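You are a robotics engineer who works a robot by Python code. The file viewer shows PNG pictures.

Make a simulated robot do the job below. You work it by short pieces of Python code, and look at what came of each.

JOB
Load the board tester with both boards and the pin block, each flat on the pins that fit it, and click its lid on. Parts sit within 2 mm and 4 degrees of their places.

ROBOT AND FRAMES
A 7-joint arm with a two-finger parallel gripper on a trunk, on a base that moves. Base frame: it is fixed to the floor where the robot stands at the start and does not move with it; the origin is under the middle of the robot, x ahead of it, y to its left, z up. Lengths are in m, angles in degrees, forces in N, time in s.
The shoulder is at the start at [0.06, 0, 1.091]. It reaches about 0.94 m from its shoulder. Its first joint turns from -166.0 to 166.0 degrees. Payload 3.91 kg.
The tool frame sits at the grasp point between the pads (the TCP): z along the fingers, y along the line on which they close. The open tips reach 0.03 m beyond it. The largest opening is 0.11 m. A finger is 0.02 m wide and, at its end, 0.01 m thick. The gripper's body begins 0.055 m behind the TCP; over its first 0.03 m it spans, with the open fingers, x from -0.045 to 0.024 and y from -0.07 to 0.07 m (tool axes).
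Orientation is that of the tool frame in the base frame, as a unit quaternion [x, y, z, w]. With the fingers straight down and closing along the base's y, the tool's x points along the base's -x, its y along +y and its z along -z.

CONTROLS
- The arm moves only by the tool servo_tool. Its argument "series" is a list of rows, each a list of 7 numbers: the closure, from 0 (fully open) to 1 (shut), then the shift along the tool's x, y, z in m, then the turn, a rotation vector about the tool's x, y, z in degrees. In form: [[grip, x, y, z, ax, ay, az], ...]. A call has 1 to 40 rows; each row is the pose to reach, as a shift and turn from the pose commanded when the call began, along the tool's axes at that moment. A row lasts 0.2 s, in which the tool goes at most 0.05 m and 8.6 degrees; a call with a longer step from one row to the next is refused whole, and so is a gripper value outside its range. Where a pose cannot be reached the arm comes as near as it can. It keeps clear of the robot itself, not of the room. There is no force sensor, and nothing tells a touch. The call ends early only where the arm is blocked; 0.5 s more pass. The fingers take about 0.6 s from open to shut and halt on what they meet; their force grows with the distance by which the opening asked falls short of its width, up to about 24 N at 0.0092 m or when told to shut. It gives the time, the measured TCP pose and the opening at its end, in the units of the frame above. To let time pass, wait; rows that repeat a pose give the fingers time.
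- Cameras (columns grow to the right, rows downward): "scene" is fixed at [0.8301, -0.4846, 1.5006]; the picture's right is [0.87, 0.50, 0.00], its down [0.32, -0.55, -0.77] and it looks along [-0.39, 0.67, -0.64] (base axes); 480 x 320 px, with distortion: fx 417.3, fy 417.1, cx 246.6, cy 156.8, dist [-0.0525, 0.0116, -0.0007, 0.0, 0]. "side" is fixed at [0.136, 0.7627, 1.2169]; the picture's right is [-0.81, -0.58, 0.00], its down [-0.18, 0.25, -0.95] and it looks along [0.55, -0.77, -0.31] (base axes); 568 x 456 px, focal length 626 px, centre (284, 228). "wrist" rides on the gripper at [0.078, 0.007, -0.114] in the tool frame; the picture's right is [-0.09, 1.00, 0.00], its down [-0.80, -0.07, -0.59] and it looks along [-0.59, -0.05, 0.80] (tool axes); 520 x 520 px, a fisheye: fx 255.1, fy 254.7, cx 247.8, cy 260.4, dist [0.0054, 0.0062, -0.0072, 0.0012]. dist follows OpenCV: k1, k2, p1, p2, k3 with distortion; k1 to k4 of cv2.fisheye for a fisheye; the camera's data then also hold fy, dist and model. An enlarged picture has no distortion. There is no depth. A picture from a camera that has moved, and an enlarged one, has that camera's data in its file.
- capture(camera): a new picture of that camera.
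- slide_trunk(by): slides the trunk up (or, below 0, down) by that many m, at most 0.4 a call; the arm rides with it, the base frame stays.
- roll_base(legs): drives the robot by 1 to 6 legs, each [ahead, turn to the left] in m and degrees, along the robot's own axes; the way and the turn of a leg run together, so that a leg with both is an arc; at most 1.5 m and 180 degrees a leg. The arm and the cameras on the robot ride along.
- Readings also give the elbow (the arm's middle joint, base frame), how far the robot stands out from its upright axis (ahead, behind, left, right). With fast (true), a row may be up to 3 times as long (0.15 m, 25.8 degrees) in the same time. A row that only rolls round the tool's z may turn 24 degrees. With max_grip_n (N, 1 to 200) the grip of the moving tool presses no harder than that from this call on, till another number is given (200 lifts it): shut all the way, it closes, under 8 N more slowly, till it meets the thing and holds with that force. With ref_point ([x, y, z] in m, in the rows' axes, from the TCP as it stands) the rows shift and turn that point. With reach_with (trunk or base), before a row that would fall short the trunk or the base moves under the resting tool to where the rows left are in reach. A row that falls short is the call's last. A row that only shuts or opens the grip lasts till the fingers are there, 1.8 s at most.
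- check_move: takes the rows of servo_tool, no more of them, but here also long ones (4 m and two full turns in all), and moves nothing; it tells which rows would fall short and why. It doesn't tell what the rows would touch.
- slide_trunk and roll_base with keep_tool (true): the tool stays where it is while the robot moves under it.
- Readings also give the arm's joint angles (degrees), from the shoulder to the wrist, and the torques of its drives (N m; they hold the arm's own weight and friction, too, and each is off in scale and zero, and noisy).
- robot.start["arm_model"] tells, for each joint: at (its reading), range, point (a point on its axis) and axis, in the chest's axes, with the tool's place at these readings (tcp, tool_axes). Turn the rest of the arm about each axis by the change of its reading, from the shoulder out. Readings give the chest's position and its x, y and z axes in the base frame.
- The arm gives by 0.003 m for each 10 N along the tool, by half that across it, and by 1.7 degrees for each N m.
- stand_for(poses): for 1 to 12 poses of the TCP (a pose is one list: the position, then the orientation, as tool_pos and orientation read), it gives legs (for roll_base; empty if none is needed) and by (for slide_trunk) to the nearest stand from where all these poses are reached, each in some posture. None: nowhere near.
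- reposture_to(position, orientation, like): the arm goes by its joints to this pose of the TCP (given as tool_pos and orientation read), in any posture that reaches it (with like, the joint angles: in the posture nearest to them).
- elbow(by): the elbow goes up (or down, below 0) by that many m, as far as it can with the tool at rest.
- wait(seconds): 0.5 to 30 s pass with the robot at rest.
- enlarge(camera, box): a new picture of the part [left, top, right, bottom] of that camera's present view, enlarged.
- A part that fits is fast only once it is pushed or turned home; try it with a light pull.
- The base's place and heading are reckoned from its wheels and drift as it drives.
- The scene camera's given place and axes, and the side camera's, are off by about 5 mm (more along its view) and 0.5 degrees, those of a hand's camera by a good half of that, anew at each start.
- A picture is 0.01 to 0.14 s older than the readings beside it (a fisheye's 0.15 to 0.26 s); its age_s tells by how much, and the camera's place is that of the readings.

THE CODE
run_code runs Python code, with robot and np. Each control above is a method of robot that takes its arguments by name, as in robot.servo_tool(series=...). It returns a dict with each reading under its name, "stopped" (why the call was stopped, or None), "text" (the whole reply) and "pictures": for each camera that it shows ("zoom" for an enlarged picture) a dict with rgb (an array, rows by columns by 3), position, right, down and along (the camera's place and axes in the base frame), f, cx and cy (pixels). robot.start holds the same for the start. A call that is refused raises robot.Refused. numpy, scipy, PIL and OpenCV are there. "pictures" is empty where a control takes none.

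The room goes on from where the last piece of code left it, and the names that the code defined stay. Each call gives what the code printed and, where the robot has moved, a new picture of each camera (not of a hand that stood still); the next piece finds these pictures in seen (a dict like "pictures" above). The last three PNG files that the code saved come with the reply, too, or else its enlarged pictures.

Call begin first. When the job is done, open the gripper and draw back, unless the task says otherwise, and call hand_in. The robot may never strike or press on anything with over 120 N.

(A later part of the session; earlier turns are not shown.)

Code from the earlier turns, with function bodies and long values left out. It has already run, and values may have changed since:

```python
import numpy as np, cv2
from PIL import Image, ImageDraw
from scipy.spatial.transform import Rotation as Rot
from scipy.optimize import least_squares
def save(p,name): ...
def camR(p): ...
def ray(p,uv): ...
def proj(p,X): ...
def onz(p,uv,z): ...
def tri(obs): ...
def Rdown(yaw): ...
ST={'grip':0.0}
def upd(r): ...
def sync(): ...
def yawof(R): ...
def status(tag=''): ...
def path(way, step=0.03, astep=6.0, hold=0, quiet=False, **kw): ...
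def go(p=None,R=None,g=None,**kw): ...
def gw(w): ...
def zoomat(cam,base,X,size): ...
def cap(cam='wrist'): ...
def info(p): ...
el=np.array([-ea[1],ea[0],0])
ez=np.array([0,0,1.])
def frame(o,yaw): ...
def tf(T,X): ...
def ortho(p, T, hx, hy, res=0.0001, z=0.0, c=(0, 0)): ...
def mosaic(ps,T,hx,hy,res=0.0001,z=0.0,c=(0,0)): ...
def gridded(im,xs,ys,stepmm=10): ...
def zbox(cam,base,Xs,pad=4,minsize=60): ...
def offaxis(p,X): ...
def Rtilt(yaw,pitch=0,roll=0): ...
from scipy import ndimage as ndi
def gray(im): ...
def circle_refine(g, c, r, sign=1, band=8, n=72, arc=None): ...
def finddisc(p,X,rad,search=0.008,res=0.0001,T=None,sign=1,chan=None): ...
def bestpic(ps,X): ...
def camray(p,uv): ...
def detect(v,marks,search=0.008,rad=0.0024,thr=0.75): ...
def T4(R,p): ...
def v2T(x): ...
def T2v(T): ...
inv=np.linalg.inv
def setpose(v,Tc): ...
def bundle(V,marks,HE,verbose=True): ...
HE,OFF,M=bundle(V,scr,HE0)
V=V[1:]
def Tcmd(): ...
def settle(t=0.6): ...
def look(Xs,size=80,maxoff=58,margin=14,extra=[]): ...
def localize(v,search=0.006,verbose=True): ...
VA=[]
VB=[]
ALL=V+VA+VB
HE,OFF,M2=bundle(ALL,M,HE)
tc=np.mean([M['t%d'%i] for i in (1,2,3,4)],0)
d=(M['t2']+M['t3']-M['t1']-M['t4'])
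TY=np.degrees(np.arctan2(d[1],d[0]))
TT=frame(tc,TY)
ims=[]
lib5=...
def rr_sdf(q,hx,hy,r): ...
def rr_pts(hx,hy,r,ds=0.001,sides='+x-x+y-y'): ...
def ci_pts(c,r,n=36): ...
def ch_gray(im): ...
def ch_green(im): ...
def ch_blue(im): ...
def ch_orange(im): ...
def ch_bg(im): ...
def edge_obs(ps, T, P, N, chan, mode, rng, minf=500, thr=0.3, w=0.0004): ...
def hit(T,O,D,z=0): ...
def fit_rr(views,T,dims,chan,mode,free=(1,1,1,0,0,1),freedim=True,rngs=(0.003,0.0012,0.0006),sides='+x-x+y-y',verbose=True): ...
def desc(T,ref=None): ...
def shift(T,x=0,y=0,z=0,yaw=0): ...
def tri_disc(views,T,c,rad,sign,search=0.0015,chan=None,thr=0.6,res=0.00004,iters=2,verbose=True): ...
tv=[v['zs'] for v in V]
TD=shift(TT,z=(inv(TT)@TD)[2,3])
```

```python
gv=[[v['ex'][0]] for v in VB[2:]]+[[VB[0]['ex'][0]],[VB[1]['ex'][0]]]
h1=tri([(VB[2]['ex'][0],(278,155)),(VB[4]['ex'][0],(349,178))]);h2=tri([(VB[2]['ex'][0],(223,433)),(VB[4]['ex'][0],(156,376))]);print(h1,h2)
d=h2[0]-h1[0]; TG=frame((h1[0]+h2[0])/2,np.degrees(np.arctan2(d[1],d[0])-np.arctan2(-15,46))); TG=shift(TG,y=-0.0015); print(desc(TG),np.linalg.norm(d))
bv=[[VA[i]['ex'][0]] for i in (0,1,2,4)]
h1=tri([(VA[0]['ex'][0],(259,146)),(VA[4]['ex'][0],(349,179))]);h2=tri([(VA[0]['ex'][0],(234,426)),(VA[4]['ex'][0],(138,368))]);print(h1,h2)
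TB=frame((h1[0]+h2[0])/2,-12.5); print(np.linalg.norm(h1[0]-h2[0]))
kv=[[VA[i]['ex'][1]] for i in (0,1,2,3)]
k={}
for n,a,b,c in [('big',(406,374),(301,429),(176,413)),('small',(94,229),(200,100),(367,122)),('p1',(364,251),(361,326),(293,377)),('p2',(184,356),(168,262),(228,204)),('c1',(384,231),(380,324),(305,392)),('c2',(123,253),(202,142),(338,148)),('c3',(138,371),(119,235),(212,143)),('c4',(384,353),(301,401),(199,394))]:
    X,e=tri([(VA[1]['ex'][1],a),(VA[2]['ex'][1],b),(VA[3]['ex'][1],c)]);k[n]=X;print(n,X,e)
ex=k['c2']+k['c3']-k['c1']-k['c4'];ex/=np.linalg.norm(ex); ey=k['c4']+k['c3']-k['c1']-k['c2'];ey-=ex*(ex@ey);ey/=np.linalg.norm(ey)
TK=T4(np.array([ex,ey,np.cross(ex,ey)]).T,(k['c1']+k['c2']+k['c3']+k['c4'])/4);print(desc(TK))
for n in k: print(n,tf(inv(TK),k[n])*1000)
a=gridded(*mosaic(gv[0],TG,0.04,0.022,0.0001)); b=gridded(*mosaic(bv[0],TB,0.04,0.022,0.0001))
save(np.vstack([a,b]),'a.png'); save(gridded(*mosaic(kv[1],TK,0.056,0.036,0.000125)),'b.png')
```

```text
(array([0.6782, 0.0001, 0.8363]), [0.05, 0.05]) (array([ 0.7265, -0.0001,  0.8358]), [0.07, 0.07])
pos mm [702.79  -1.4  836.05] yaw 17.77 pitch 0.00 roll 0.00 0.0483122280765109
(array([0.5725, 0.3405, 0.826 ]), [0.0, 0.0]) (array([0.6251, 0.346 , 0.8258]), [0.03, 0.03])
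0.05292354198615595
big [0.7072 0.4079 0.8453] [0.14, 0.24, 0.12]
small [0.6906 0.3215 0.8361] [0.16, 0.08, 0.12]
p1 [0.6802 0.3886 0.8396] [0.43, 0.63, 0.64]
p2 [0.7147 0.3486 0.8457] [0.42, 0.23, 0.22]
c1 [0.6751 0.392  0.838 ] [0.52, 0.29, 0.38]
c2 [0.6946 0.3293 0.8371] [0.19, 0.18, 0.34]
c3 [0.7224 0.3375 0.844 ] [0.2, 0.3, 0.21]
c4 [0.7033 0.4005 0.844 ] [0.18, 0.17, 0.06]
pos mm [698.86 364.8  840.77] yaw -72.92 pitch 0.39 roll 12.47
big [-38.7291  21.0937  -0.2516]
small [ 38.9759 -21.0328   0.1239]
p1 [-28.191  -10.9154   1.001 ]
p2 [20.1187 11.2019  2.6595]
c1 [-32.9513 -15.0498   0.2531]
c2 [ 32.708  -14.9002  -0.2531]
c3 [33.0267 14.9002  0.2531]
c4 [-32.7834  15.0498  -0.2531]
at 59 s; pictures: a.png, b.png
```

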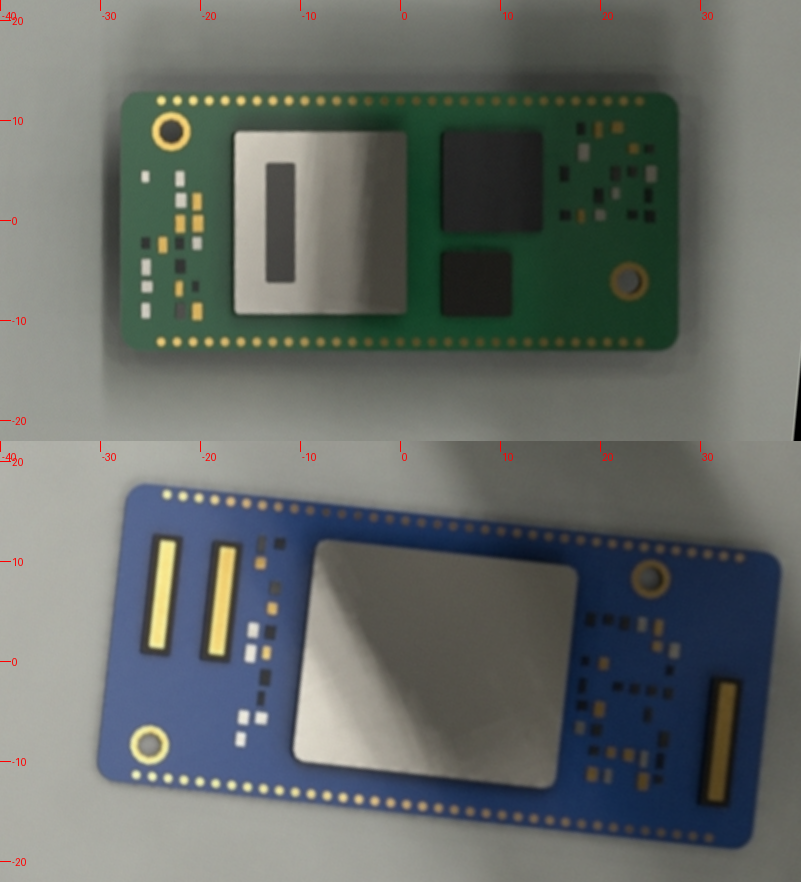

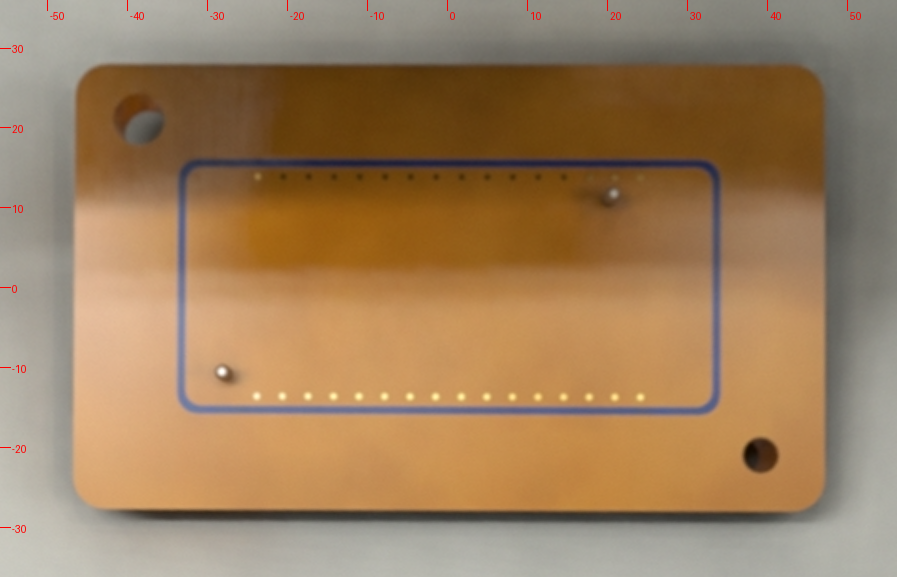

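```python
print('green')
TG,dG=fit_rr(gv,TG,(0.028,0.013,0.002),ch_green,'in',free=(1,1,1,1,1,1),rngs=(0.001,0.0005))
for c in [(-0.023,0.009,0),(0.023,-0.006,0)]:
    tri_disc(gv,TG,c,0.0019,-1,search=0.001,chan=lambda im:ch_orange(im),thr=0.3)
print('blue')
TB=shift(frame(TB[:3,3],-18.6),x=0.004)
TB,dB=fit_rr(bv,TB,(0.033,0.015,0.002),ch_blue,'in',free=(1,1,1,1,1,1),rngs=(0.002,0.001,0.0005))
for c in [(-0.028,-0.011,0),(0.020,0.011,0)]:
    tri_disc(bv,TB,c,0.0019,-1,search=0.001,chan=lambda im:ch_orange(im),thr=0.3)
print('block')
TK,dK=fit_rr(kv,TK,(0.0335,0.0155,0.002),ch_blue,'ridge',free=(1,1,1,1,1,1),rngs=(0.0015,0.0008))
TK2,dK2=fit_rr(kv,TK,(0.047,0.028,0.004),ch_orange,'in',free=(0,0,0,0,0,0),rngs=(0.0015,0.0008))
tri_disc(kv,TK,(-0.039,0.021,0),0.0032,1,thr=0.3,chan=lambda im:im[...,0].astype(np.float32))
tri_disc(kv,TK,(0.039,-0.021,0),0.0022,1,thr=0.3)
tri_disc(kv,TK,(-0.028,-0.011,0.0046),0.0005,-1,thr=0.3)
tri_disc(kv,TK,(0.020,0.011,0.0046),0.0005,-1,thr=0.3)
save(VB[1]['ex'][1],'a.png');save(VB[2]['ex'][1],'b.png');save(VB[3]['ex'][1],'c.png')
```

```text
green
n [150, 150, 150, 136, 129] med res mm 0.072 size mm [55.86 26.22] pos mm [702.95  -1.33 835.07] yaw 17.77 pitch 0.12 roll -1.74
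disc [-22.97   8.9    0.58] r 2.11 [0.06, 0.12, 0.1, 0.05, 0.05]
disc [22.97 -6.12  0.19] r 2.08 [0.07, 0.1, 0.11, 0.02, 0.06]
blue
n [171, 167, 171, 171] med res mm 0.054 size mm [65.89 28.68] pos mm [602.32 341.23 825.66] yaw -18.82 pitch -0.04 roll 0.66
disc [-28.   -10.29   0.37] r 2.04 [0.02, 0.16, 0.17, 0.04]
disc [20.05 11.68  0.06] r 2.08 [0.06, 0.15, 0.16, 0.04]
block
n [180, 180, 180, 180] med res mm 0.032 size mm [66.98 30.99] pos mm [698.98 364.81 840.5 ] yaw -73.15 pitch -0.05 roll 11.86
n [261, 268, 268, 268] med res mm 0.111 size mm [93.91 55.79] pos mm [698.98 364.81 840.5 ] yaw -73.15 pitch -0.05 roll 11.86
disc [-38.94  21.03   0.14] r 3.13 [0.11, 0.19, 0.06, 0.05]
disc [ 38.99 -20.98   0.07] r 2.15 [0.02, 0.13, 0.1, 0.02]
disc [-28.01 -10.93   4.35] r 0.47 [0.08, 0.16, 0.08, 0.06]
disc [19.98 11.04  4.35] r 0.42 [0.05, 0.08, 0.03]
at 59 s; pictures: a.png, b.png, c.png
```

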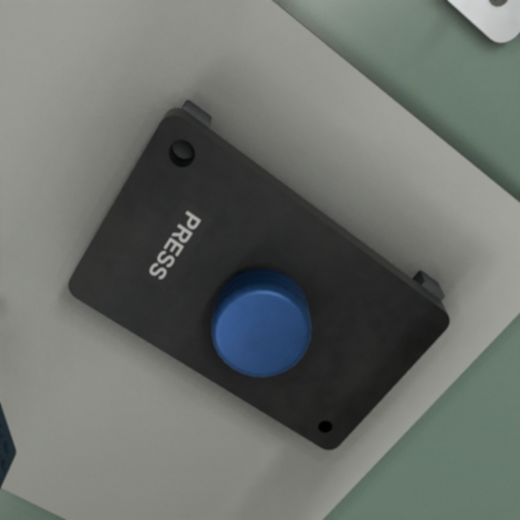

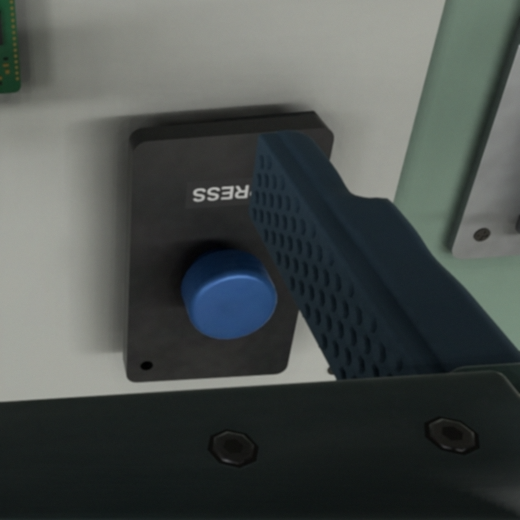

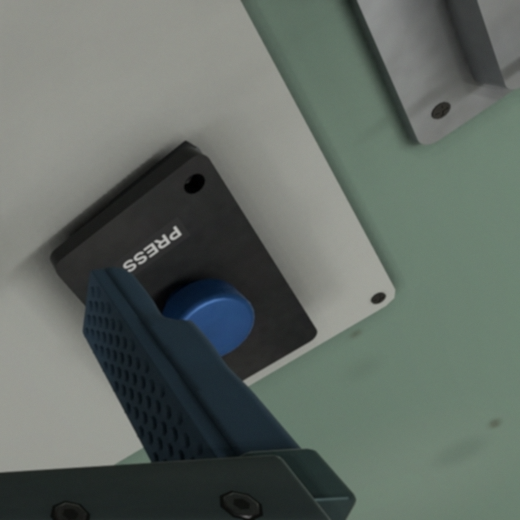

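```python
go(np.r_[TG[:2,3],0.905],Rdown(TY))
F={}
def toolpic(p):
    q=dict(p); q['position']=HE[:3,3].copy();q['right']=HE[:3,0];q['down']=HE[:3,1];q['along']=HE[:3,2]; return q
for wd in (0.11,0.036):
    go(g=gw(wd),hold=4); settle()
    w=toolpic(cap()); wd2=ST['w']
    F[wd]=(wd2,[toolpic(zoomat('wrist',w,[0,s*(wd2/2+0.003),0.026],60)) for s in (-1,1)])
    print(wd2)
ims=[]
for wd in F:
    row=[]
    for s,p in zip((-1,1),F[wd][1]):
        I=Image.fromarray(p['rgb']);d=ImageDraw.Draw(I);h=F[wd][0]/2
        c=proj(p,np.array([[0.01,s*h,0.02],[0.01,s*h,0.03],[-0.01,s*h,0.03],[-0.01,s*h,0.02]])); d.line([tuple(x) for x in c],fill=(255,0,0))
        c=proj(p,np.array([[0.01,s*h,0.03],[0.01,s*(h+0.01),0.03],[0.01,s*(h+0.01),0.02]])); d.line([tuple(x) for x in c],fill=(255,255,0))
        row.append((np.array(I)/255.)**0.6*255)
    ims.append(np.hstack(row))
save(np.vstack(ims).astype(np.uint8),'a.png')
sd=cap('side'); z=zoomat('side',sd,ST['cp']-0.04*ez,95); save(z,'b.png')
```

```text
t 60.1 p [ 0.702  -0.0003  0.9064] yaw 17.83 w 0.1104 meas-cmd mm [-0.95  1.03  1.4 ] deg [-0.11 -0.02  0.11] stopped None
 t 61.2 p [ 0.7022 -0.0004  0.9061] yaw 17.83 w 0.1104 meas-cmd mm [-0.75  0.93  1.1 ] deg [-0.11 -0.02  0.11] stopped None
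0.1104
 t 63.4 p [ 0.7023 -0.0004  0.9059] yaw 17.83 w 0.0355 meas-cmd mm [-0.65  0.93  0.9 ] deg [-0.11 -0.02  0.11] stopped None
0.0355
at 64 s; pictures: scene, wrist, side, a.png, b.png
```

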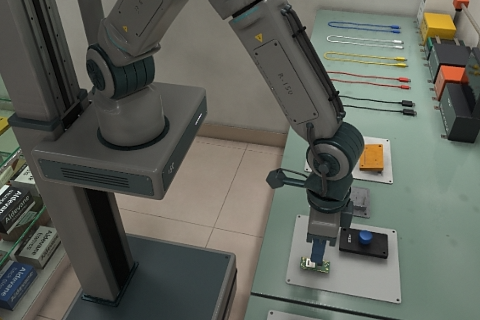

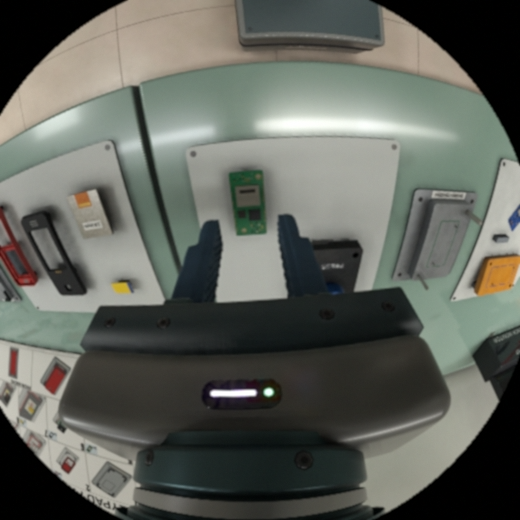

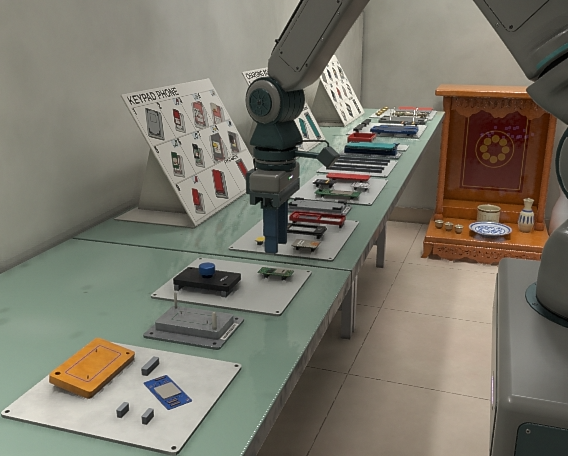

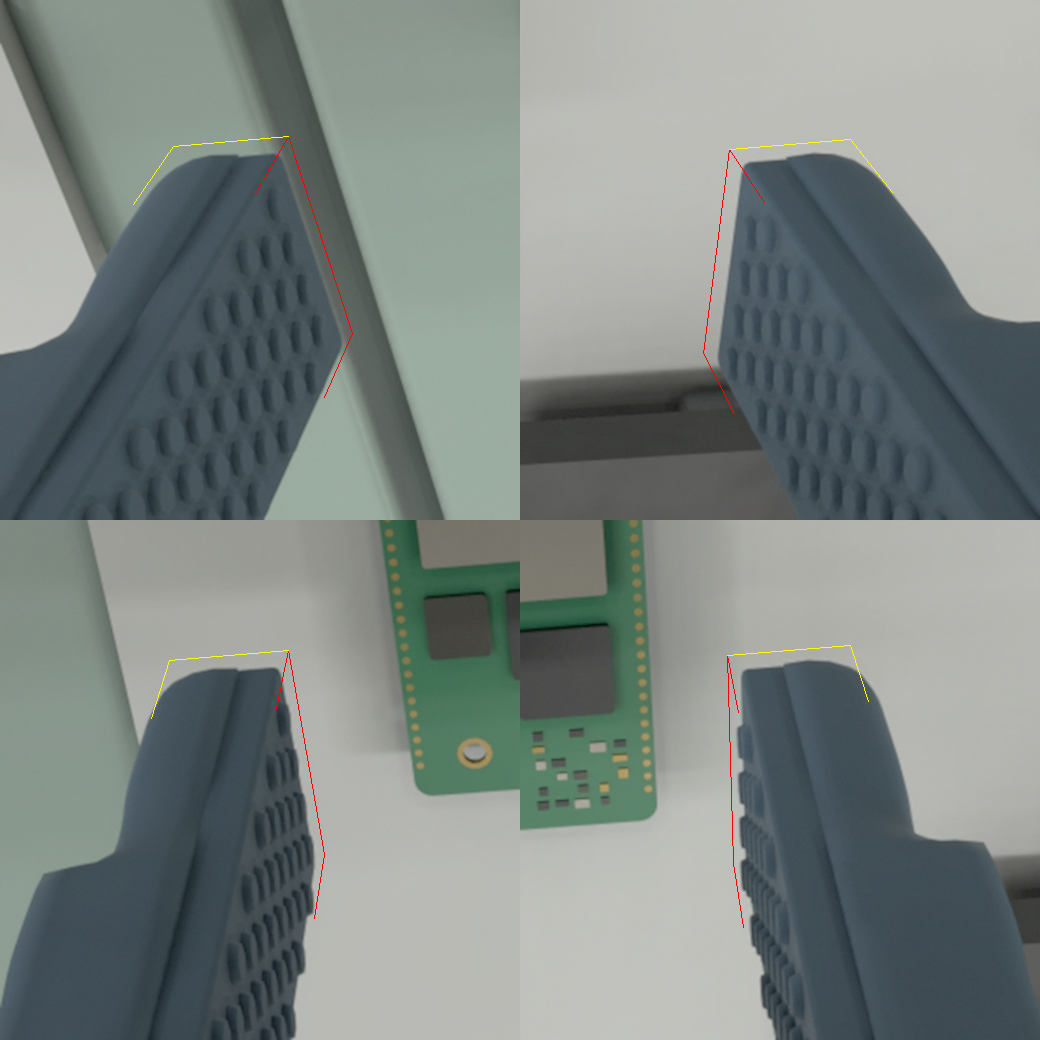

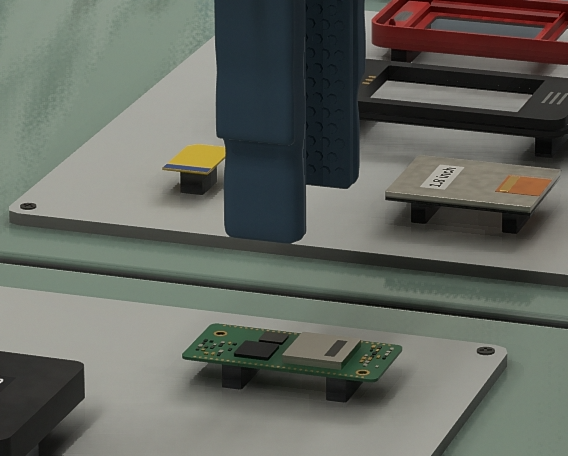

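```python
def sh(p,dy):
    q=dict(p);q['position']=p['position']+[0,dy,0];return q
ob=[(sh(F[0.11][1][0],0.0552),(279,154)),(sh(F[0.036][1][0],0.0355/2),(279,149))]; print(tri(ob))
ob=[(sh(F[0.11][1][1],-0.0552),(224,163)),(sh(F[0.036][1][1],-0.0355/2),(222,150))]; print(tri(ob))
# fixed cameras
FIX={}
for cam in ('side','scene'):
    base=cap(cam); ob=[]
    for k,X in M.items():
        uv=proj(base,X);H,W=base['rgb'].shape[:2]
        s=96 if cam=='side' else 81; sv=int(round(s*H/W))
        l=int(np.clip(uv[0]-s/2,0,W-s));t=int(np.clip(uv[1]-sv/2,0,H-sv))
        p=robot.enlarge(camera=cam,box=[l,t,l+s,t+sv])['pictures']['zoom']
        ob.append((k,p))
    FIX[cam]=dict(base=base,ob=ob)
tiles=[]
for cam in FIX:
    row=[]
    for k,p in FIX[cam]['ob']:
        im=ortho(p,frame(M[k],0),0.03,0.03,0.00025)[0]; im=im.copy(); cv2.circle(im,(120,120),2,(255,0,0),-1); cv2.putText(im,k,(5,20),0,0.6,(255,255,0)); row.append(im)
    tiles+=[np.hstack(row[:6]),np.hstack(row[6:])]
save(np.vstack(tiles),'a.png')
```

```text
(array([ 0.0089, -0.0009,  0.0291]), [0.04, 0.04])
(array([0.009 , 0.0011, 0.0291]), [0.01, 0.01])
at 64 s; pictures: a.png
```

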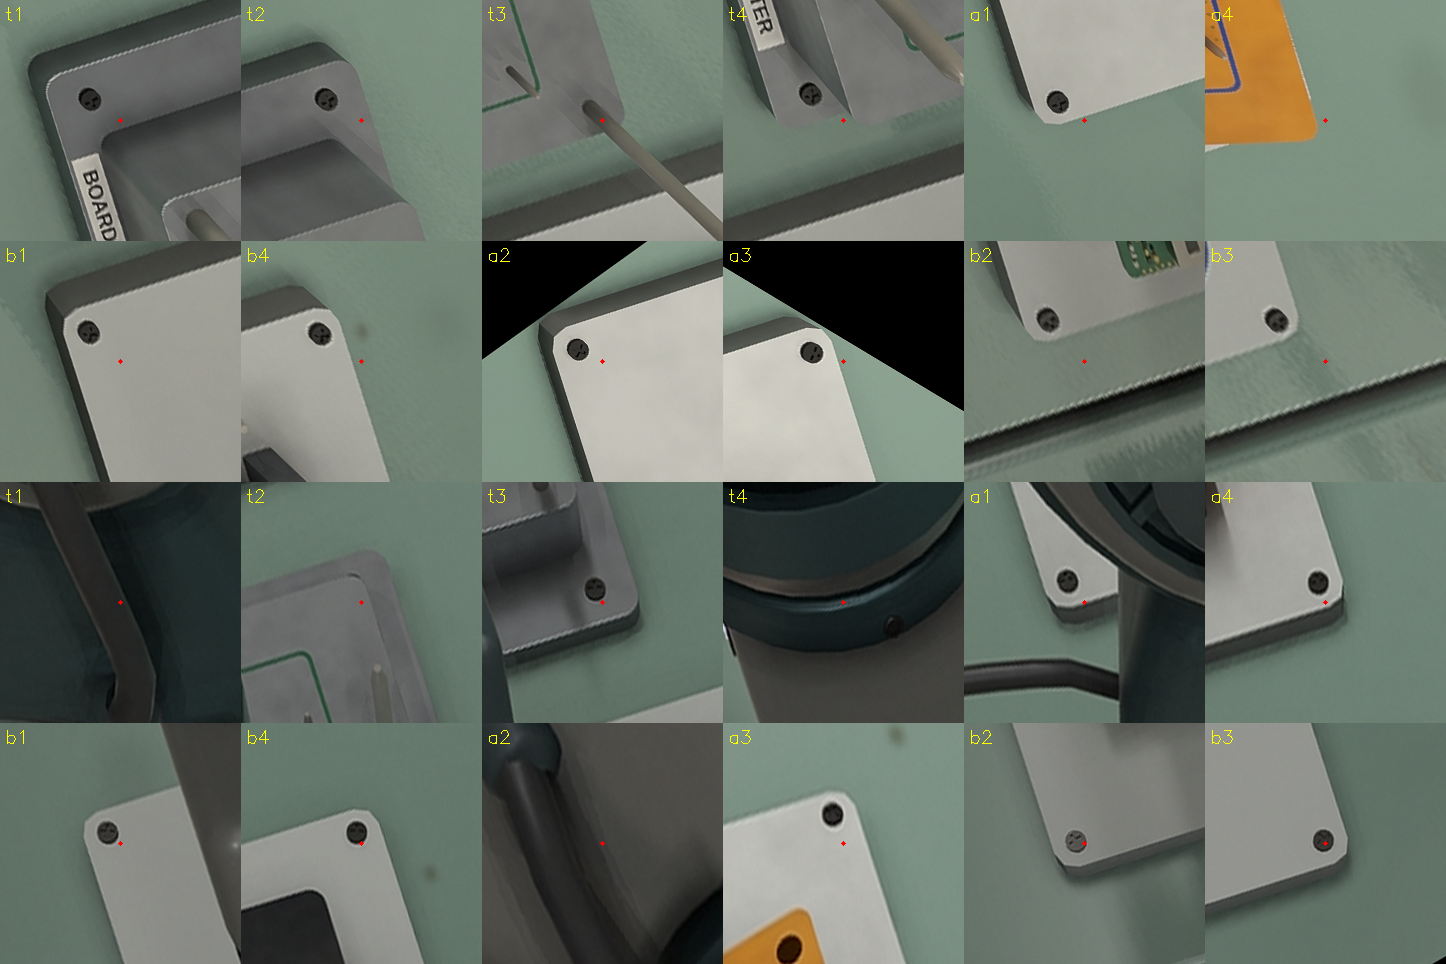

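```python
use={'side':{'t1':(90,99),'t2':(85,99),'t4':(87,93),'a1':(93,102),'b1':(88,91),'b4':(78,93),'a2':(96,108),'a3':(88,111),'b2':(84,79),'b3':(71,79)},
'scene':{'t3':(113,107),'a1':(103,99),'a4':(113,100),'b1':(108,110),'b4':(116,110),'a3':(109,91),'b2':(112,118),'b3':(118,118)}}
FT={}
for cam in FIX:
    ob=[]
    for k,p in FIX[cam]['ob']:
        if k not in use[cam]: continue
        u,v_=use[cam][k]; X=M[k]+np.array([u-120,120-v_,0])*0.00025
        d=finddisc(p,X,0.0026,0.002); ob.append((M[k],camray(p,d['uv'])))
    b=FIX[cam]['base']; T0=T4(camR(b),b['position'])
    def res(x):
        Tc=T0@v2T(x);r=[]
        for X,d in ob:
            c=Tc[:3,:3].T@(X-Tc[:3,3]); r.append(np.cross(c/np.linalg.norm(c),d)/0.0001)
        return np.r_[np.ravel(r),x[:3]/0.01,x[3:]/0.015]
    f=least_squares(res,np.zeros(6),x_scale=0.001,loss='soft_l1'); FT[cam]=T0@v2T(f.x)
    print(cam,f.x[:3]*1000,np.degrees(f.x[3:]),np.linalg.norm(f.fun[:-6].reshape(-1,3),axis=1)*0.1)
def withT(p,Tc):
    p['position']=Tc[:3,3].copy();p['right']=Tc[:3,0].copy();p['down']=Tc[:3,1].copy();p['along']=Tc[:3,2].copy();return p
for cam in FIX: withT(FIX[cam]['base'],FT[cam])
def fz(cam,X,s=None):
    base=FIX[cam]['base']; uv=proj(base,X);H,W=base['rgb'].shape[:2]
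    s=s or (96 if cam=='side' else 81); sv=int(round(s*H/W))
    l=int(np.clip(uv[0]-s/2,0,W-s));t=int(np.clip(uv[1]-sv/2,0,H-sv))
    return withT(robot.enlarge(camera=cam,box=[l,t,l+s,t+sv])['pictures']['zoom'],FT[cam])
def overlay(p,lines,scale=2,gamma=0.8):
    im=cv2.resize(((p['rgb']/255.)**gamma*255).astype(np.uint8),None,fx=scale,fy=scale,interpolation=cv2.INTER_CUBIC)
    for L,col in lines:
        uv=(proj(p,np.array(L).reshape(-1,3))+0.5)*scale-0.5
        if len(uv)==1: cv2.circle(im,tuple(np.round(uv[0]*16).astype(int).tolist()),24,col,-1,cv2.LINE_AA,4)
        else: cv2.polylines(im,[np.round(uv*16).astype(np.int32)],False,col,1,cv2.LINE_AA,4)
    return im
def rect(T,hx,hy,z=0): return tf(T,[[hx,hy,z],[-hx,hy,z],[-hx,-hy,z],[hx,-hy,z],[hx,hy,z]])
def circ(T,c,r,z=0): a=np.linspace(0,2*np.pi,40); return tf(T,np.c_[c[0]+r*np.cos(a),c[1]+r*np.sin(a),0*a+z])
RED,YEL,CYA=(255,0,0),(255,255,0),(0,255,255)
pg=fz('side',TG[:3,3]); pb=fz('side',TB[:3,3])
# ring fit
def ring_obs(views,T,cs,r=0.00155,rng=0.0008,chan=None):
    out=[]
    for c in cs:
        P,N=ci_pts(c,r); ob=[edge_obs(ps,T,P,N,chan or ch_gold,'ridge',rng,w=0.0003) for ps in views]
        out.append((np.vstack([o[0] for o in ob]),np.vstack([o[1] for o in ob])))
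    return out
def ch_gold(im): im=im.astype(np.float32); return im[...,0]-0.7*im[...,2]
def pads_obs(views,T,pts,search=0.0005):
    O=[];D=[];Q=[]
    for ps in views:
        for q in pts:
            X=tf(T,q);p=bestpic([a for a in ps if a['f']>800],X)
            if p is None: continue
            T2=T.copy();T2[:3,3]=X
            im,ok,xs,ys=ortho(p,T2,0.0008,0.0008,0.00005); g=ndi.gaussian_filter(im[...,0].astype(float),3)
            j,i=np.unravel_index(g.argmax(),g.shape)
            if max(abs(i-16),abs(j-16))>search/0.00005 or g.max()-g.min()<8: continue
            m=np.clip(g-(g.max()-0.4*(g.max()-np.median(g))),0,None); lab,_=ndi.label(m>0); m*=lab==lab[j,i]
            cj,ci=ndi.center_of_mass(m); Xn=tf(T2,[xs[0]+ci*0.00005,ys[0]-cj*0.00005,0]); d=Xn-p['position']
            O.append(p['position']);D.append(d/np.linalg.norm(d));Q.append(q)
    return np.array(O).reshape(-1,3),np.array(D).reshape(-1,3),np.array(Q).reshape(-1,3)
GH=[(-0.023,0.009,0),(0.023,-0.006,0)]; BH=[(-0.028,-0.011,0),(0.020,0.011,0)]
GP=[(-0.024+0.0016*i,s*0.0121,0) for i in range(31) for s in (1,-1)]
BP=[(-0.029+0.0016*i,s*0.0141,0) for i in range(37) for s in (1,-1)]
def fit_board(views,T,holes,pads,free=(1,1,1,1,1,1),rngs=(0.0008,0.0005),verbose=True,prior=None):
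    free=np.array(free,bool)
    for rng in rngs:
        ro=ring_obs(views,T,holes,rng=rng); O,D,Q=pads_obs(views,T,pads) if len(pads) else (np.zeros((0,3)),)*3
        def un(x):
            y=np.zeros(6);y[free]=x[:-1]; return T@v2T(y)
        def res(x):
            T2=un(x); r=[(np.linalg.norm(hit(T2,o,d)[:,:2]-c[:2],axis=1)-0.00155-x[-1])*1000 for c,(o,d) in zip(holes,ro)]
            return np.r_[np.concatenate(r),((hit(T2,O,D)-Q)[:,:2]).ravel()*1000,x[-1]*1000]
        f=least_squares(res,np.zeros(free.sum()+1),loss='cauchy',f_scale=0.08,x_scale=0.001); T=un(f.x)
    e=(hit(T,O,D)-Q)*1000
    if verbose: print('rings',[len(o) for o,d in ro],'pads',len(O),'med res %.3f'%np.median(np.abs(f.fun)),'ring r %.2f'%(1.55+f.x[-1]*1000),'pad y bias',[round(float(np.median(e[Q[:,1]*s>0,1])),2) for s in (1,-1) if (Q[:,1]*s>0).any()],'x',round(float(np.median(e[:,0])),2) if len(e) else None,desc(T))
    return T
TG=frame(tf(TG,[0,-0.0001,0.0005]),17.77); TB=frame(tf(TB,[0,0.0007,0.0002]),-18.82)
TG=fit_board(gv+[[pg]],TG,GH,GP); TB=fit_board(bv+[[pb]],TB,BH,BP)
save(overlay(pg,[(rect(TG,0.028,0.013),RED),(rect(TG,0.028,0.013,-0.001),YEL)]),'a.png')
save(overlay(pb,[(rect(TB,0.033,0.015),RED),(rect(TB,0.033,0.015,-0.001),YEL)]),'b.png')
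```

```text
side [-2.7414 -1.551  -1.3077] [0.2034 0.0452 0.0022] [0.0709 0.0456 0.0192 0.1626 0.0683 0.0293 0.457  0.0704 0.0564 0.1073]
scene [-0.8436 -0.8594  7.8882] [-0.3174  0.2031 -0.1201] [0.0514 0.1385 0.0616 0.0482 0.0535 0.1443 0.1031 0.0414]
rings [216, 215] pads 283 med res 0.032 ring r 1.52 pad y bias [-0.01, 0.02] x -0.0 pos mm [703.    -1.47 835.25] yaw 17.70 pitch 0.10 roll -0.25
rings [180, 180] pads 222 med res 0.024 ring r 1.50 pad y bias [0.0, -0.01] x -0.01 pos mm [602.53 341.87 825.97] yaw -18.81 pitch 0.01 roll -0.04
at 64 s; pictures: a.png, b.png
```

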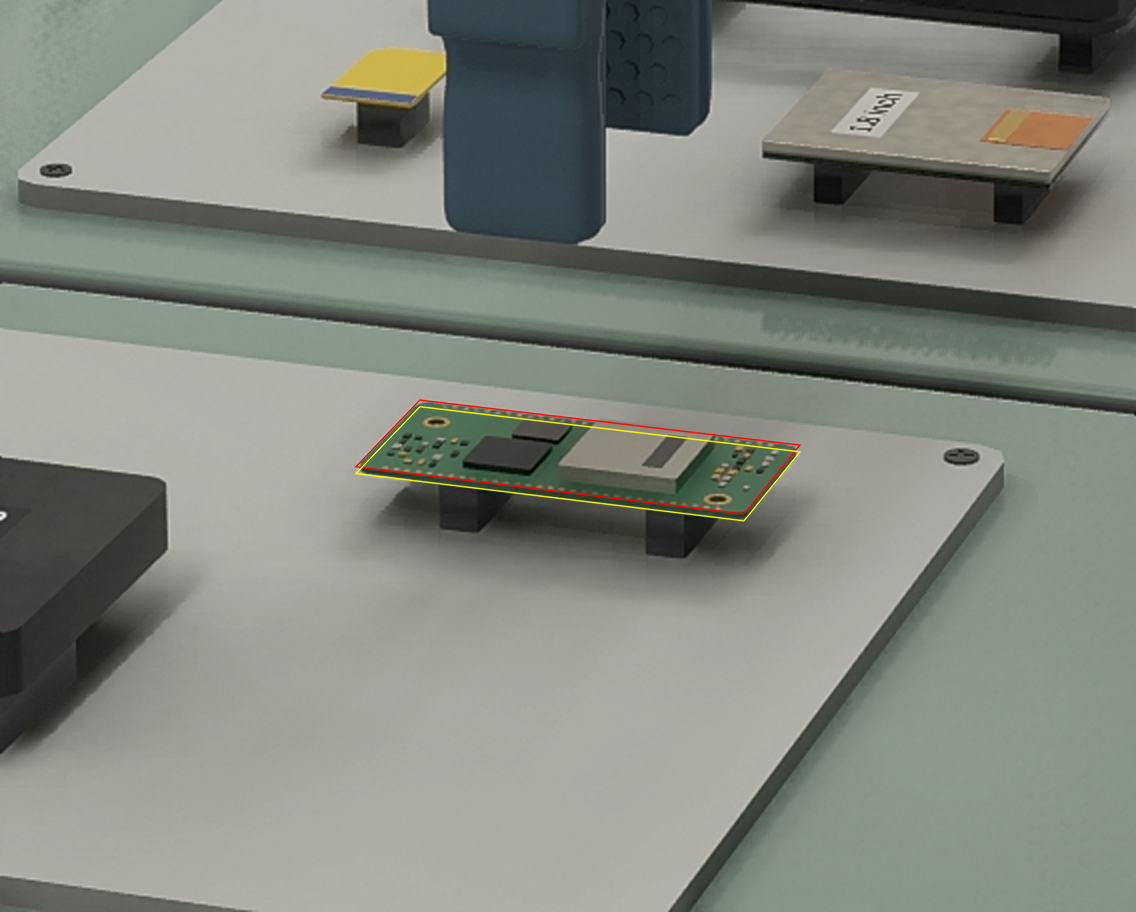

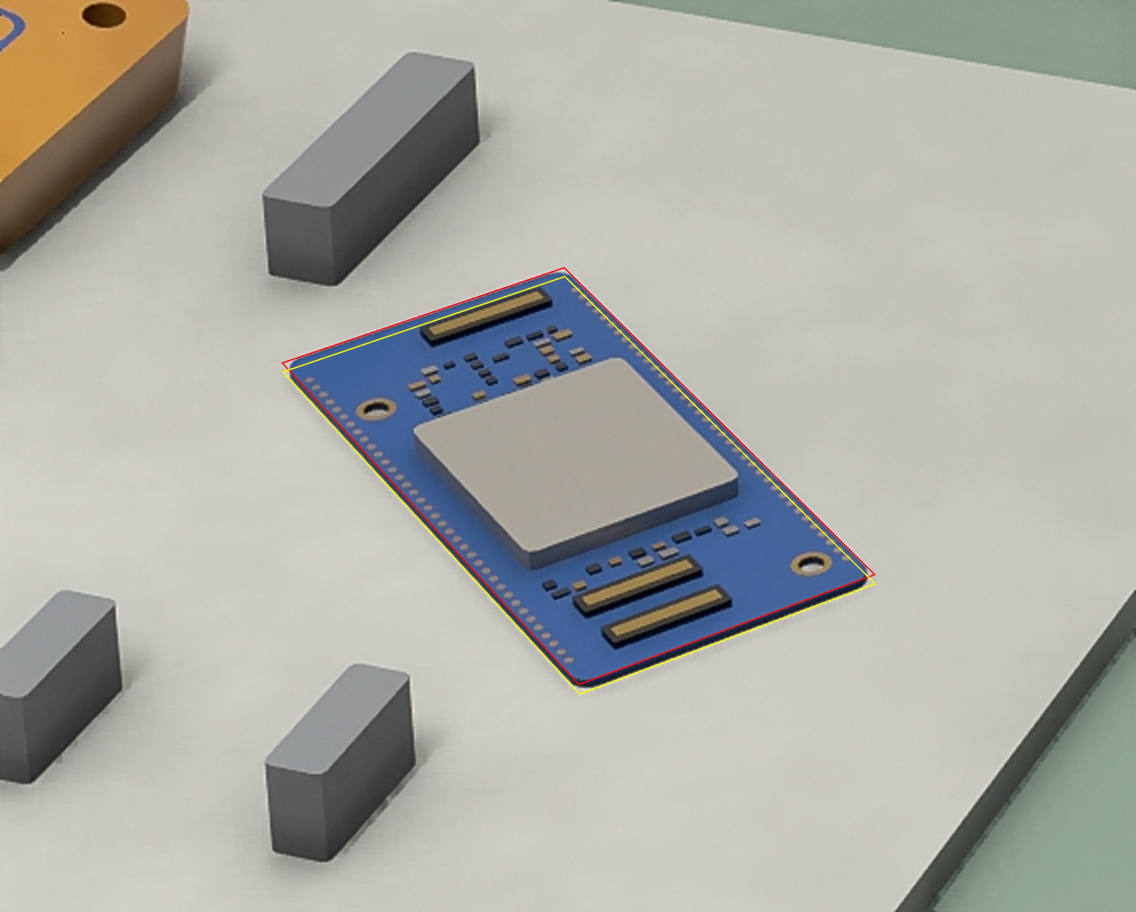

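```python
TIP=0.0295
FLIP=T4(Rdown(0),[0,0,0])
def toolfor(Tpart,depth,x=0):  # tips 'depth' below the part's top face
    return Tpart@frame([x,0,TIP-depth],0)@FLIP
def vis_marks(maxn=6):
    Tc=Tcmd()@HE; w=withT(dict(V[0]['w']),Tc); out=[]
    for k,X in M.items():
        if offaxis(w,X)>58: continue
        uv=proj(w,X)
        if not(40<uv[0]<480 and 40<uv[1]<292): continue
        out.append((np.linalg.norm(X-Tc[:3,3]),k))
    return [k for d,k in sorted(out)][:maxn]
def obs(extra=[],maxn=7,verbose=True):
    v=look([M[k] for k in vis_marks(maxn)],extra=extra); localize(v,search=0.004,verbose=verbose); ST['v']=v; return v
def err(Tt,T):
    return Tt[:3,3]-T[:3,3],Rot.from_matrix(Tt[:3,:3]@T[:3,:3].T).as_rotvec()
def perr(Tt,T,tag='err'):
    e,er=err(Tt,T); Rb=TT[:3,:3].T
    print(tag,'(bench axes) mm',(Rb@e*1000).round(2),'deg',np.degrees(Rb@er).round(2)); return e,er
def goT(Tt,**kw):
    return go(Tt[:3,3]-OFF[:3],Rot.from_rotvec(-OFF[3:]).as_matrix()@Tt[:3,:3],**kw)
def nudge(e,er=np.zeros(3),**kw):
    return go(ST['cp']+e,Rot.from_rotvec(er).as_matrix()@ST['cR'],**kw)
def servo(Tt,n=3,tol=0.0002,atol=0.15,extra=[]):
    for i in range(n+1):
        v=obs(extra); e,er=perr(Tt,v['T'])
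        if (np.linalg.norm(e)<tol and np.degrees(np.linalg.norm(er))<atol) or i==n or len(v['obs'])<3: break
        nudge(e,er,quiet=True)
    return v
def up(T,d): T=T.copy();T[2,3]+=d;return T
TG=frame(TG[:3,3],17.70)
Gg=toolfor(TG,0.0025)
goT(up(Gg,0.010),g=gw(0.036),step=0.015)
v=servo(up(Gg,0.010),extra=[(TG[:3,3],110)])
T1=fit_board([v['ex']],TG,GH,GP,free=(1,1,1,0,0,1)); print(desc(T1,TG))
save(v['ex'][0],'a.png'); save(fz('side',TG[:3,3]),'b.png')
```

```text
t 65.0 p [ 0.7028 -0.0008  0.8715] yaw 17.83 w 0.0355 meas-cmd mm [-1.38  1.   -0.26] deg [-0.19 -0.08  0.07] stopped None
loc ['t4', 'b1', 'b2'] rms mrad 0.10 true-cmd mm [ 0.01 -0.44 -0.3 ] deg [-0.12  0.05  0.07]
err (bench axes) mm [0.12 0.42 0.3 ] deg [ 0.1  -0.08 -0.07]
loc ['t4', 'b1', 'b2'] rms mrad 0.03 true-cmd mm [ 0.4   0.51 -0.53] deg [-0.25  0.02  0.13]
err (bench axes) mm [-0.66 -0.78  0.23] deg [ 0.13 -0.01 -0.06]
loc ['t4', 'b1', 'b2'] rms mrad 0.06 true-cmd mm [ 0.28 -0.24 -0.43] deg [-0.01 -0.04  0.12]
err (bench axes) mm [ 0.34  0.67 -0.11] deg [-0.21  0.13  0.01]
loc ['t4', 'b1', 'b2'] rms mrad 0.08 true-cmd mm [-0.32  0.06 -0.44] deg [ 0.2  -0.08  0.13]
err (bench axes) mm [ 0.49 -0.47  0.01] deg [-0.19  0.1  -0.01]
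rings [36, 36] pads 62 med res 0.007 ring r 1.53 pad y bias [-0.01, 0.0] x -0.0 pos mm [702.87  -1.5  835.57] yaw 17.69 pitch 0.00 roll 0.00
pos mm [-0.13  0.02  0.32] yaw -0.01 pitch 0.00 roll 0.00
at 69 s; pictures: scene, wrist, side, a.png, b.png
```

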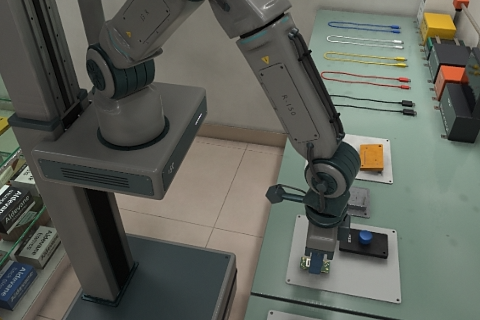

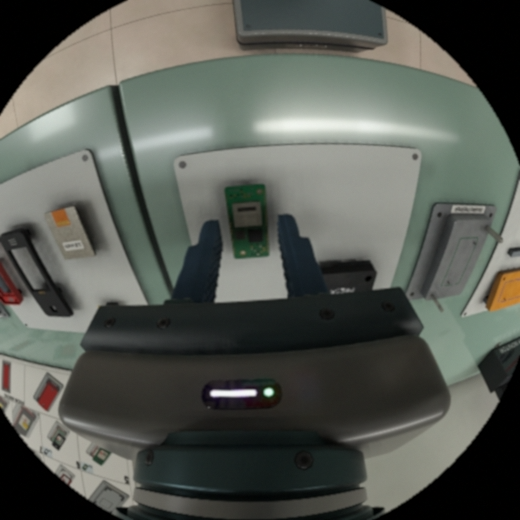

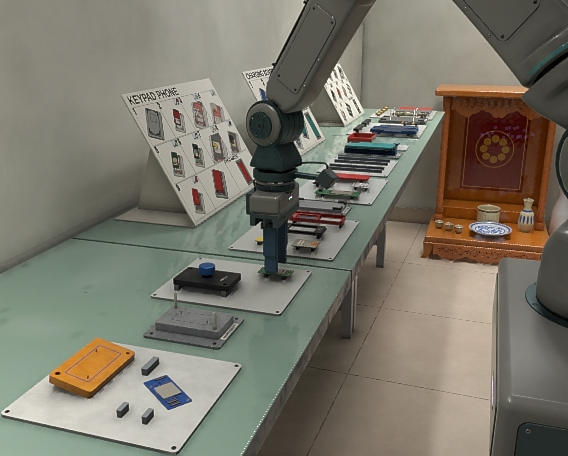

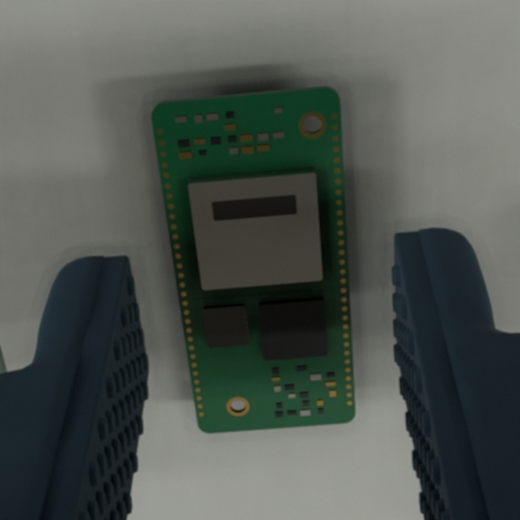

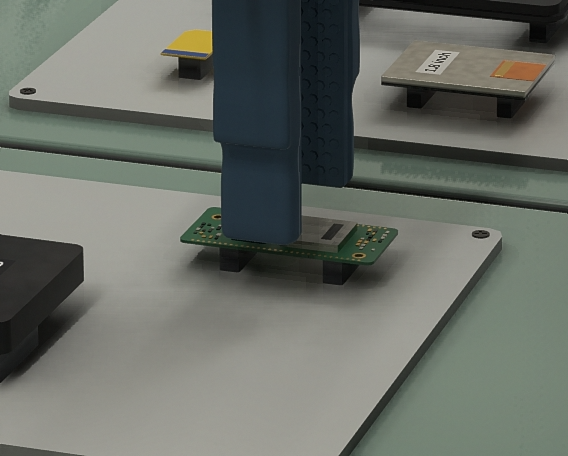

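```python
def quick(tag):
    v=obs([(TG[:3,3],110)],verbose=False)
    T1=fit_board([v['ex']],TG,GH,GP,free=(1,1,1,0,0,1),verbose=False)
    Rb=TT[:3,:3].T; e,er=err(v['T'],v['T0'])
    print(tag,'true-cmd',(Rb@e*1000).round(2),np.degrees(Rb@er).round(2),'board resid',((inv(TG)@T1)[:3,3]*1000).round(2),'meas-cmd',(Rb@(ST['p']-ST['cp']-OFF[:3])*1000).round(2),ST['r']['joint angles'])
quick('rest'); settle(2); quick('wait2')
nudge(np.zeros(3),quiet=True); quick('zero')
nudge(np.zeros(3),quiet=True,hold=4); quick('zero x5')
for i in range(3): nudge(el*0.0002,quiet=True); quick('+l')
for i in range(3): nudge(-el*0.0002,quiet=True); quick('-l')
for i in range(3): nudge(-ez*0.001,quiet=True); quick('-z')
```

```text
rest true-cmd [-0.29  0.11 -0.45] [ 0.17 -0.13  0.13] board resid [-0.13  0.02  0.32] meas-cmd [ 0.06  0.23 -1.87] [32.5, 41.4, 9.0, 106.9, -10.5, 32.8, -17.1]
wait2 true-cmd [-0.28  0.11 -0.45] [ 0.17 -0.14  0.13] board resid [-0.13  0.01  0.33] meas-cmd [ 0.06  0.23 -1.87] [32.5, 41.4, 9.0, 106.9, -10.5, 32.8, -17.1]
zero true-cmd [-0.28  0.11 -0.45] [ 0.17 -0.13  0.13] board resid [-0.13  0.01  0.32] meas-cmd [ 0.06  0.23 -1.87] [32.5, 41.4, 9.0, 106.9, -10.5, 32.8, -17.1]
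zero x5 true-cmd [-0.27  0.12 -0.44] [ 0.17 -0.13  0.13] board resid [-0.12  0.02  0.31] meas-cmd [ 0.06  0.23 -1.87] [32.5, 41.4, 9.0, 106.9, -10.5, 32.8, -17.1]
+l true-cmd [-0.25 -0.03 -0.45] [ 0.15 -0.16  0.14] board resid [-0.1   0.07  0.35] meas-cmd [ 0.06  0.03 -1.87] [32.5, 41.4, 9.0, 106.9, -10.5, 32.8, -17.1]
+l true-cmd [-0.24 -0.19 -0.4 ] [ 0.13 -0.13  0.13] board resid [-0.1   0.09  0.37] meas-cmd [ 0.06 -0.17 -1.87] [32.5, 41.4, 9.0, 106.9, -10.5, 32.8, -17.1]
+l true-cmd [-0.24 -0.37 -0.38] [ 0.12 -0.14  0.12] board resid [-0.11  0.07  0.39] meas-cmd [ 0.06 -0.37 -1.87] [32.5, 41.4, 9.0, 106.9, -10.5, 32.8, -17.1]
-l true-cmd [-0.24 -0.17 -0.39] [ 0.13 -0.13  0.12] board resid [-0.09  0.09  0.37] meas-cmd [ 0.06 -0.17 -1.87] [32.5, 41.4, 9.0, 106.9, -10.5, 32.8, -17.1]
-l true-cmd [-0.16 -0.1   0.39] [ 0.19 -0.12  0.14] board resid [-0.07  0.04  0.23] meas-cmd [-0.32 -0.17 -1.07] [32.5, 41.3, 9.0, 106.9, -10.4, 32.9, -17.1]
-l true-cmd [-0.2   0.07  0.39] [ 0.2  -0.11  0.13] board resid [-0.1  -0.    0.23] meas-cmd [-0.32  0.03 -1.07] [32.5, 41.3, 9.0, 106.9, -10.4, 32.9, -17.1]
-z true-cmd [-0.04  0.12  0.25] [ 0.16 -0.06  0.14] board resid [-0.08  0.09  0.34] meas-cmd [-0.32  0.03  0.03] [32.4, 41.4, 9.0, 106.9, -10.5, 32.8, -17.1]
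-z true-cmd [0.02 0.07 0.2 ] [ 0.15 -0.05  0.13] board resid [-0.14  0.1   0.49] meas-cmd [-0.63 -0.6   0.73] [32.4, 41.6, 9.0, 106.8, -10.5, 32.6, -17.1]
-z true-cmd [ 0.04 -0.    0.08] [ 0.17 -0.12  0.14] board resid [-0.13  0.03  0.33] meas-cmd [ 0.3   0.67 -0.67] [32.4, 41.7, 8.9, 106.8, -10.5, 32.5, -17.1]
at 83 s; pictures: scene, wrist, side, 435_zoom.png, 436_zoom.png, 437_zoom.png
```

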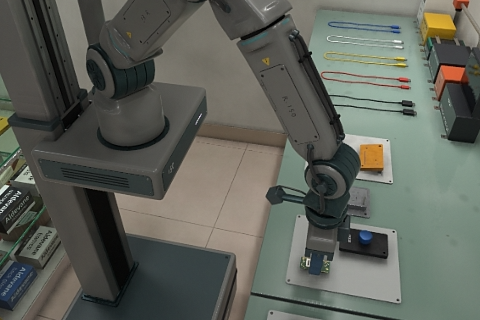

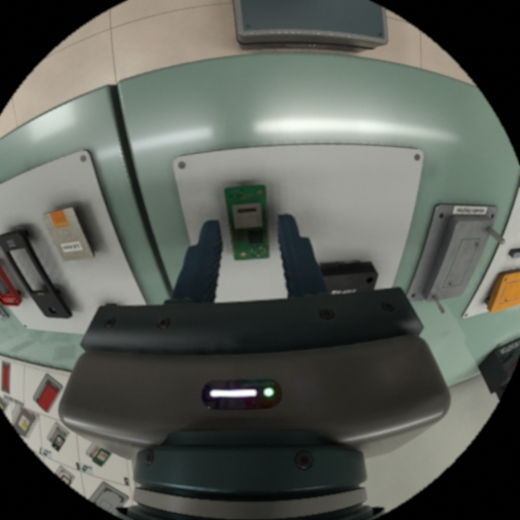

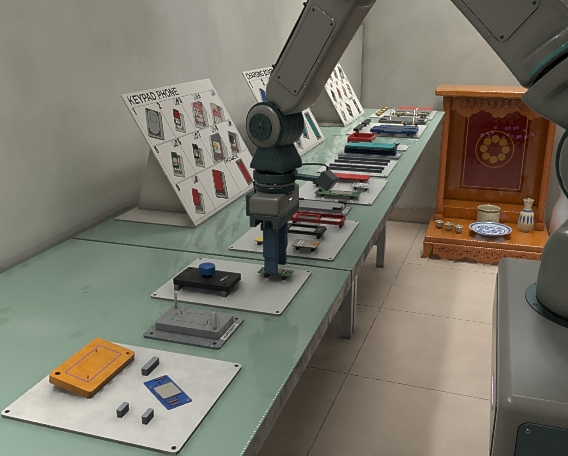

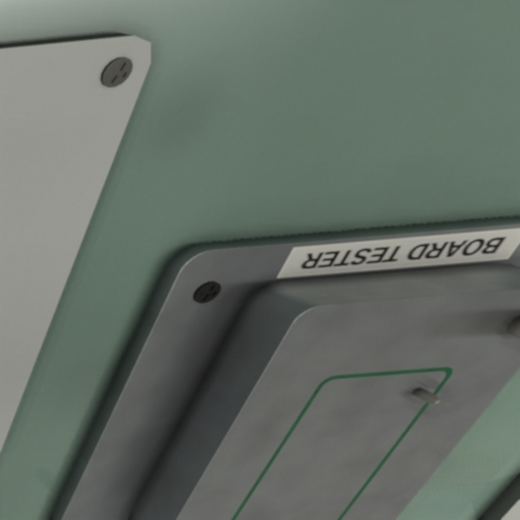

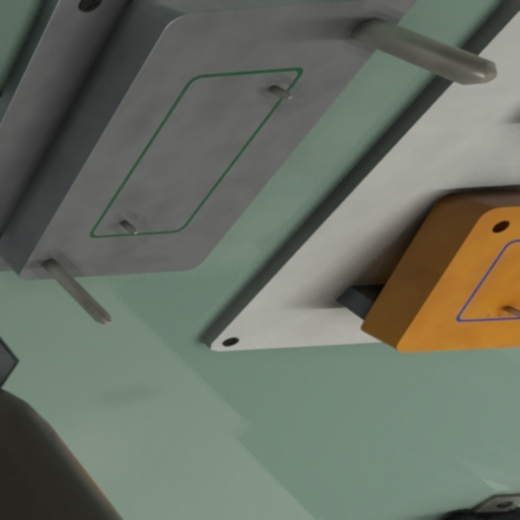

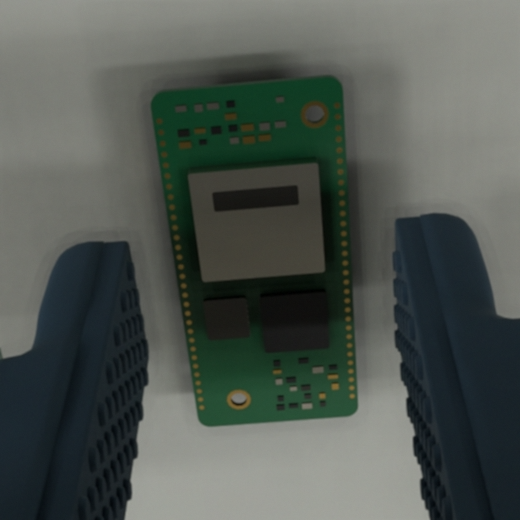

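```python
TG=frame([0.7029,-0.00148,0.8356],17.70)
Gg=toolfor(TG,0.0025)
e,er=perr(Gg,ST['v']['T']); nudge(e,step=0.003)
v=obs([(TG[:3,3],110)]); e,er=perr(Gg,v['T'])
if abs(e[2])>0.0005 or abs(e@el)>0.0006:
    nudge(e*0.8); v=obs([(TG[:3,3],110)]); e,er=perr(Gg,v['T'])
go(g=1.0,max_grip_n=10,hold=6)
v=obs([(TG[:3,3],110)]); perr(Gg,v['T'])
T1=fit_board([v['ex']],TG,GH,GP); print(desc(T1,TG)); print('in tool',desc(inv(v['T']@FLIP)@T1))
save(v['ex'][0],'a.png'); save(fz('side',TG[:3,3]),'b.png')
```

```text
err (bench axes) mm [ 0.06 -0.29 -7.15] deg [-0.19  0.08 -0.02]
 t 84.3 p [ 0.7033 -0.0038  0.8621] yaw 17.83 w 0.0355 meas-cmd mm [-0.75 -1.98  0.06] deg [0.23 0.06 0.19] stopped None
loc ['t4', 'b1', 'b2'] rms mrad 0.09 true-cmd mm [ 0.58 -0.67 -0.48] deg [ 0.17 -0.13  0.12]
err (bench axes) mm [-0.31  0.81  0.56] deg [-0.14  0.14  0.  ]
 t 85.3 p [ 0.703  -0.0022  0.8629] yaw 17.83 w 0.0355 meas-cmd mm [-0.61 -0.92  0.42] deg [0.23 0.06 0.19] stopped None
loc ['t4', 'b1', 'b2'] rms mrad 0.04 true-cmd mm [-0.28 -0.85  0.01] deg [ 0.2  -0.09  0.13]
err (bench axes) mm [ 0.82  0.07 -0.37] deg [-0.18  0.11 -0.01]
 t 88.2 p [ 0.7018 -0.0015  0.8621] yaw 17.72 w 0.0258 meas-cmd mm [-1.81 -0.22 -0.38] deg [-0.22 -0.01  0.07] stopped None
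loc ['t4', 'b1', 'b2'] rms mrad 0.04 true-cmd mm [-0.19 -0.45 -0.73] deg [-0.13 -0.07  0.21]
err (bench axes) mm [ 0.61 -0.28  0.36] deg [ 0.12 -0.01 -0.09]
rings [36, 36] pads 62 med res 0.008 ring r 1.53 pad y bias [0.01, -0.0] x 0.0 pos mm [703.05  -1.09 835.34] yaw 17.80 pitch -0.04 roll 1.00
pos mm [ 0.26  0.33 -0.26] yaw 0.10 pitch -0.04 roll 1.00
in tool pos mm [  0.88   0.11 -26.9 ] yaw 0.01 pitch -0.05 roll 1.12
at 89 s; pictures: scene, wrist, side, a.png, b.png
```

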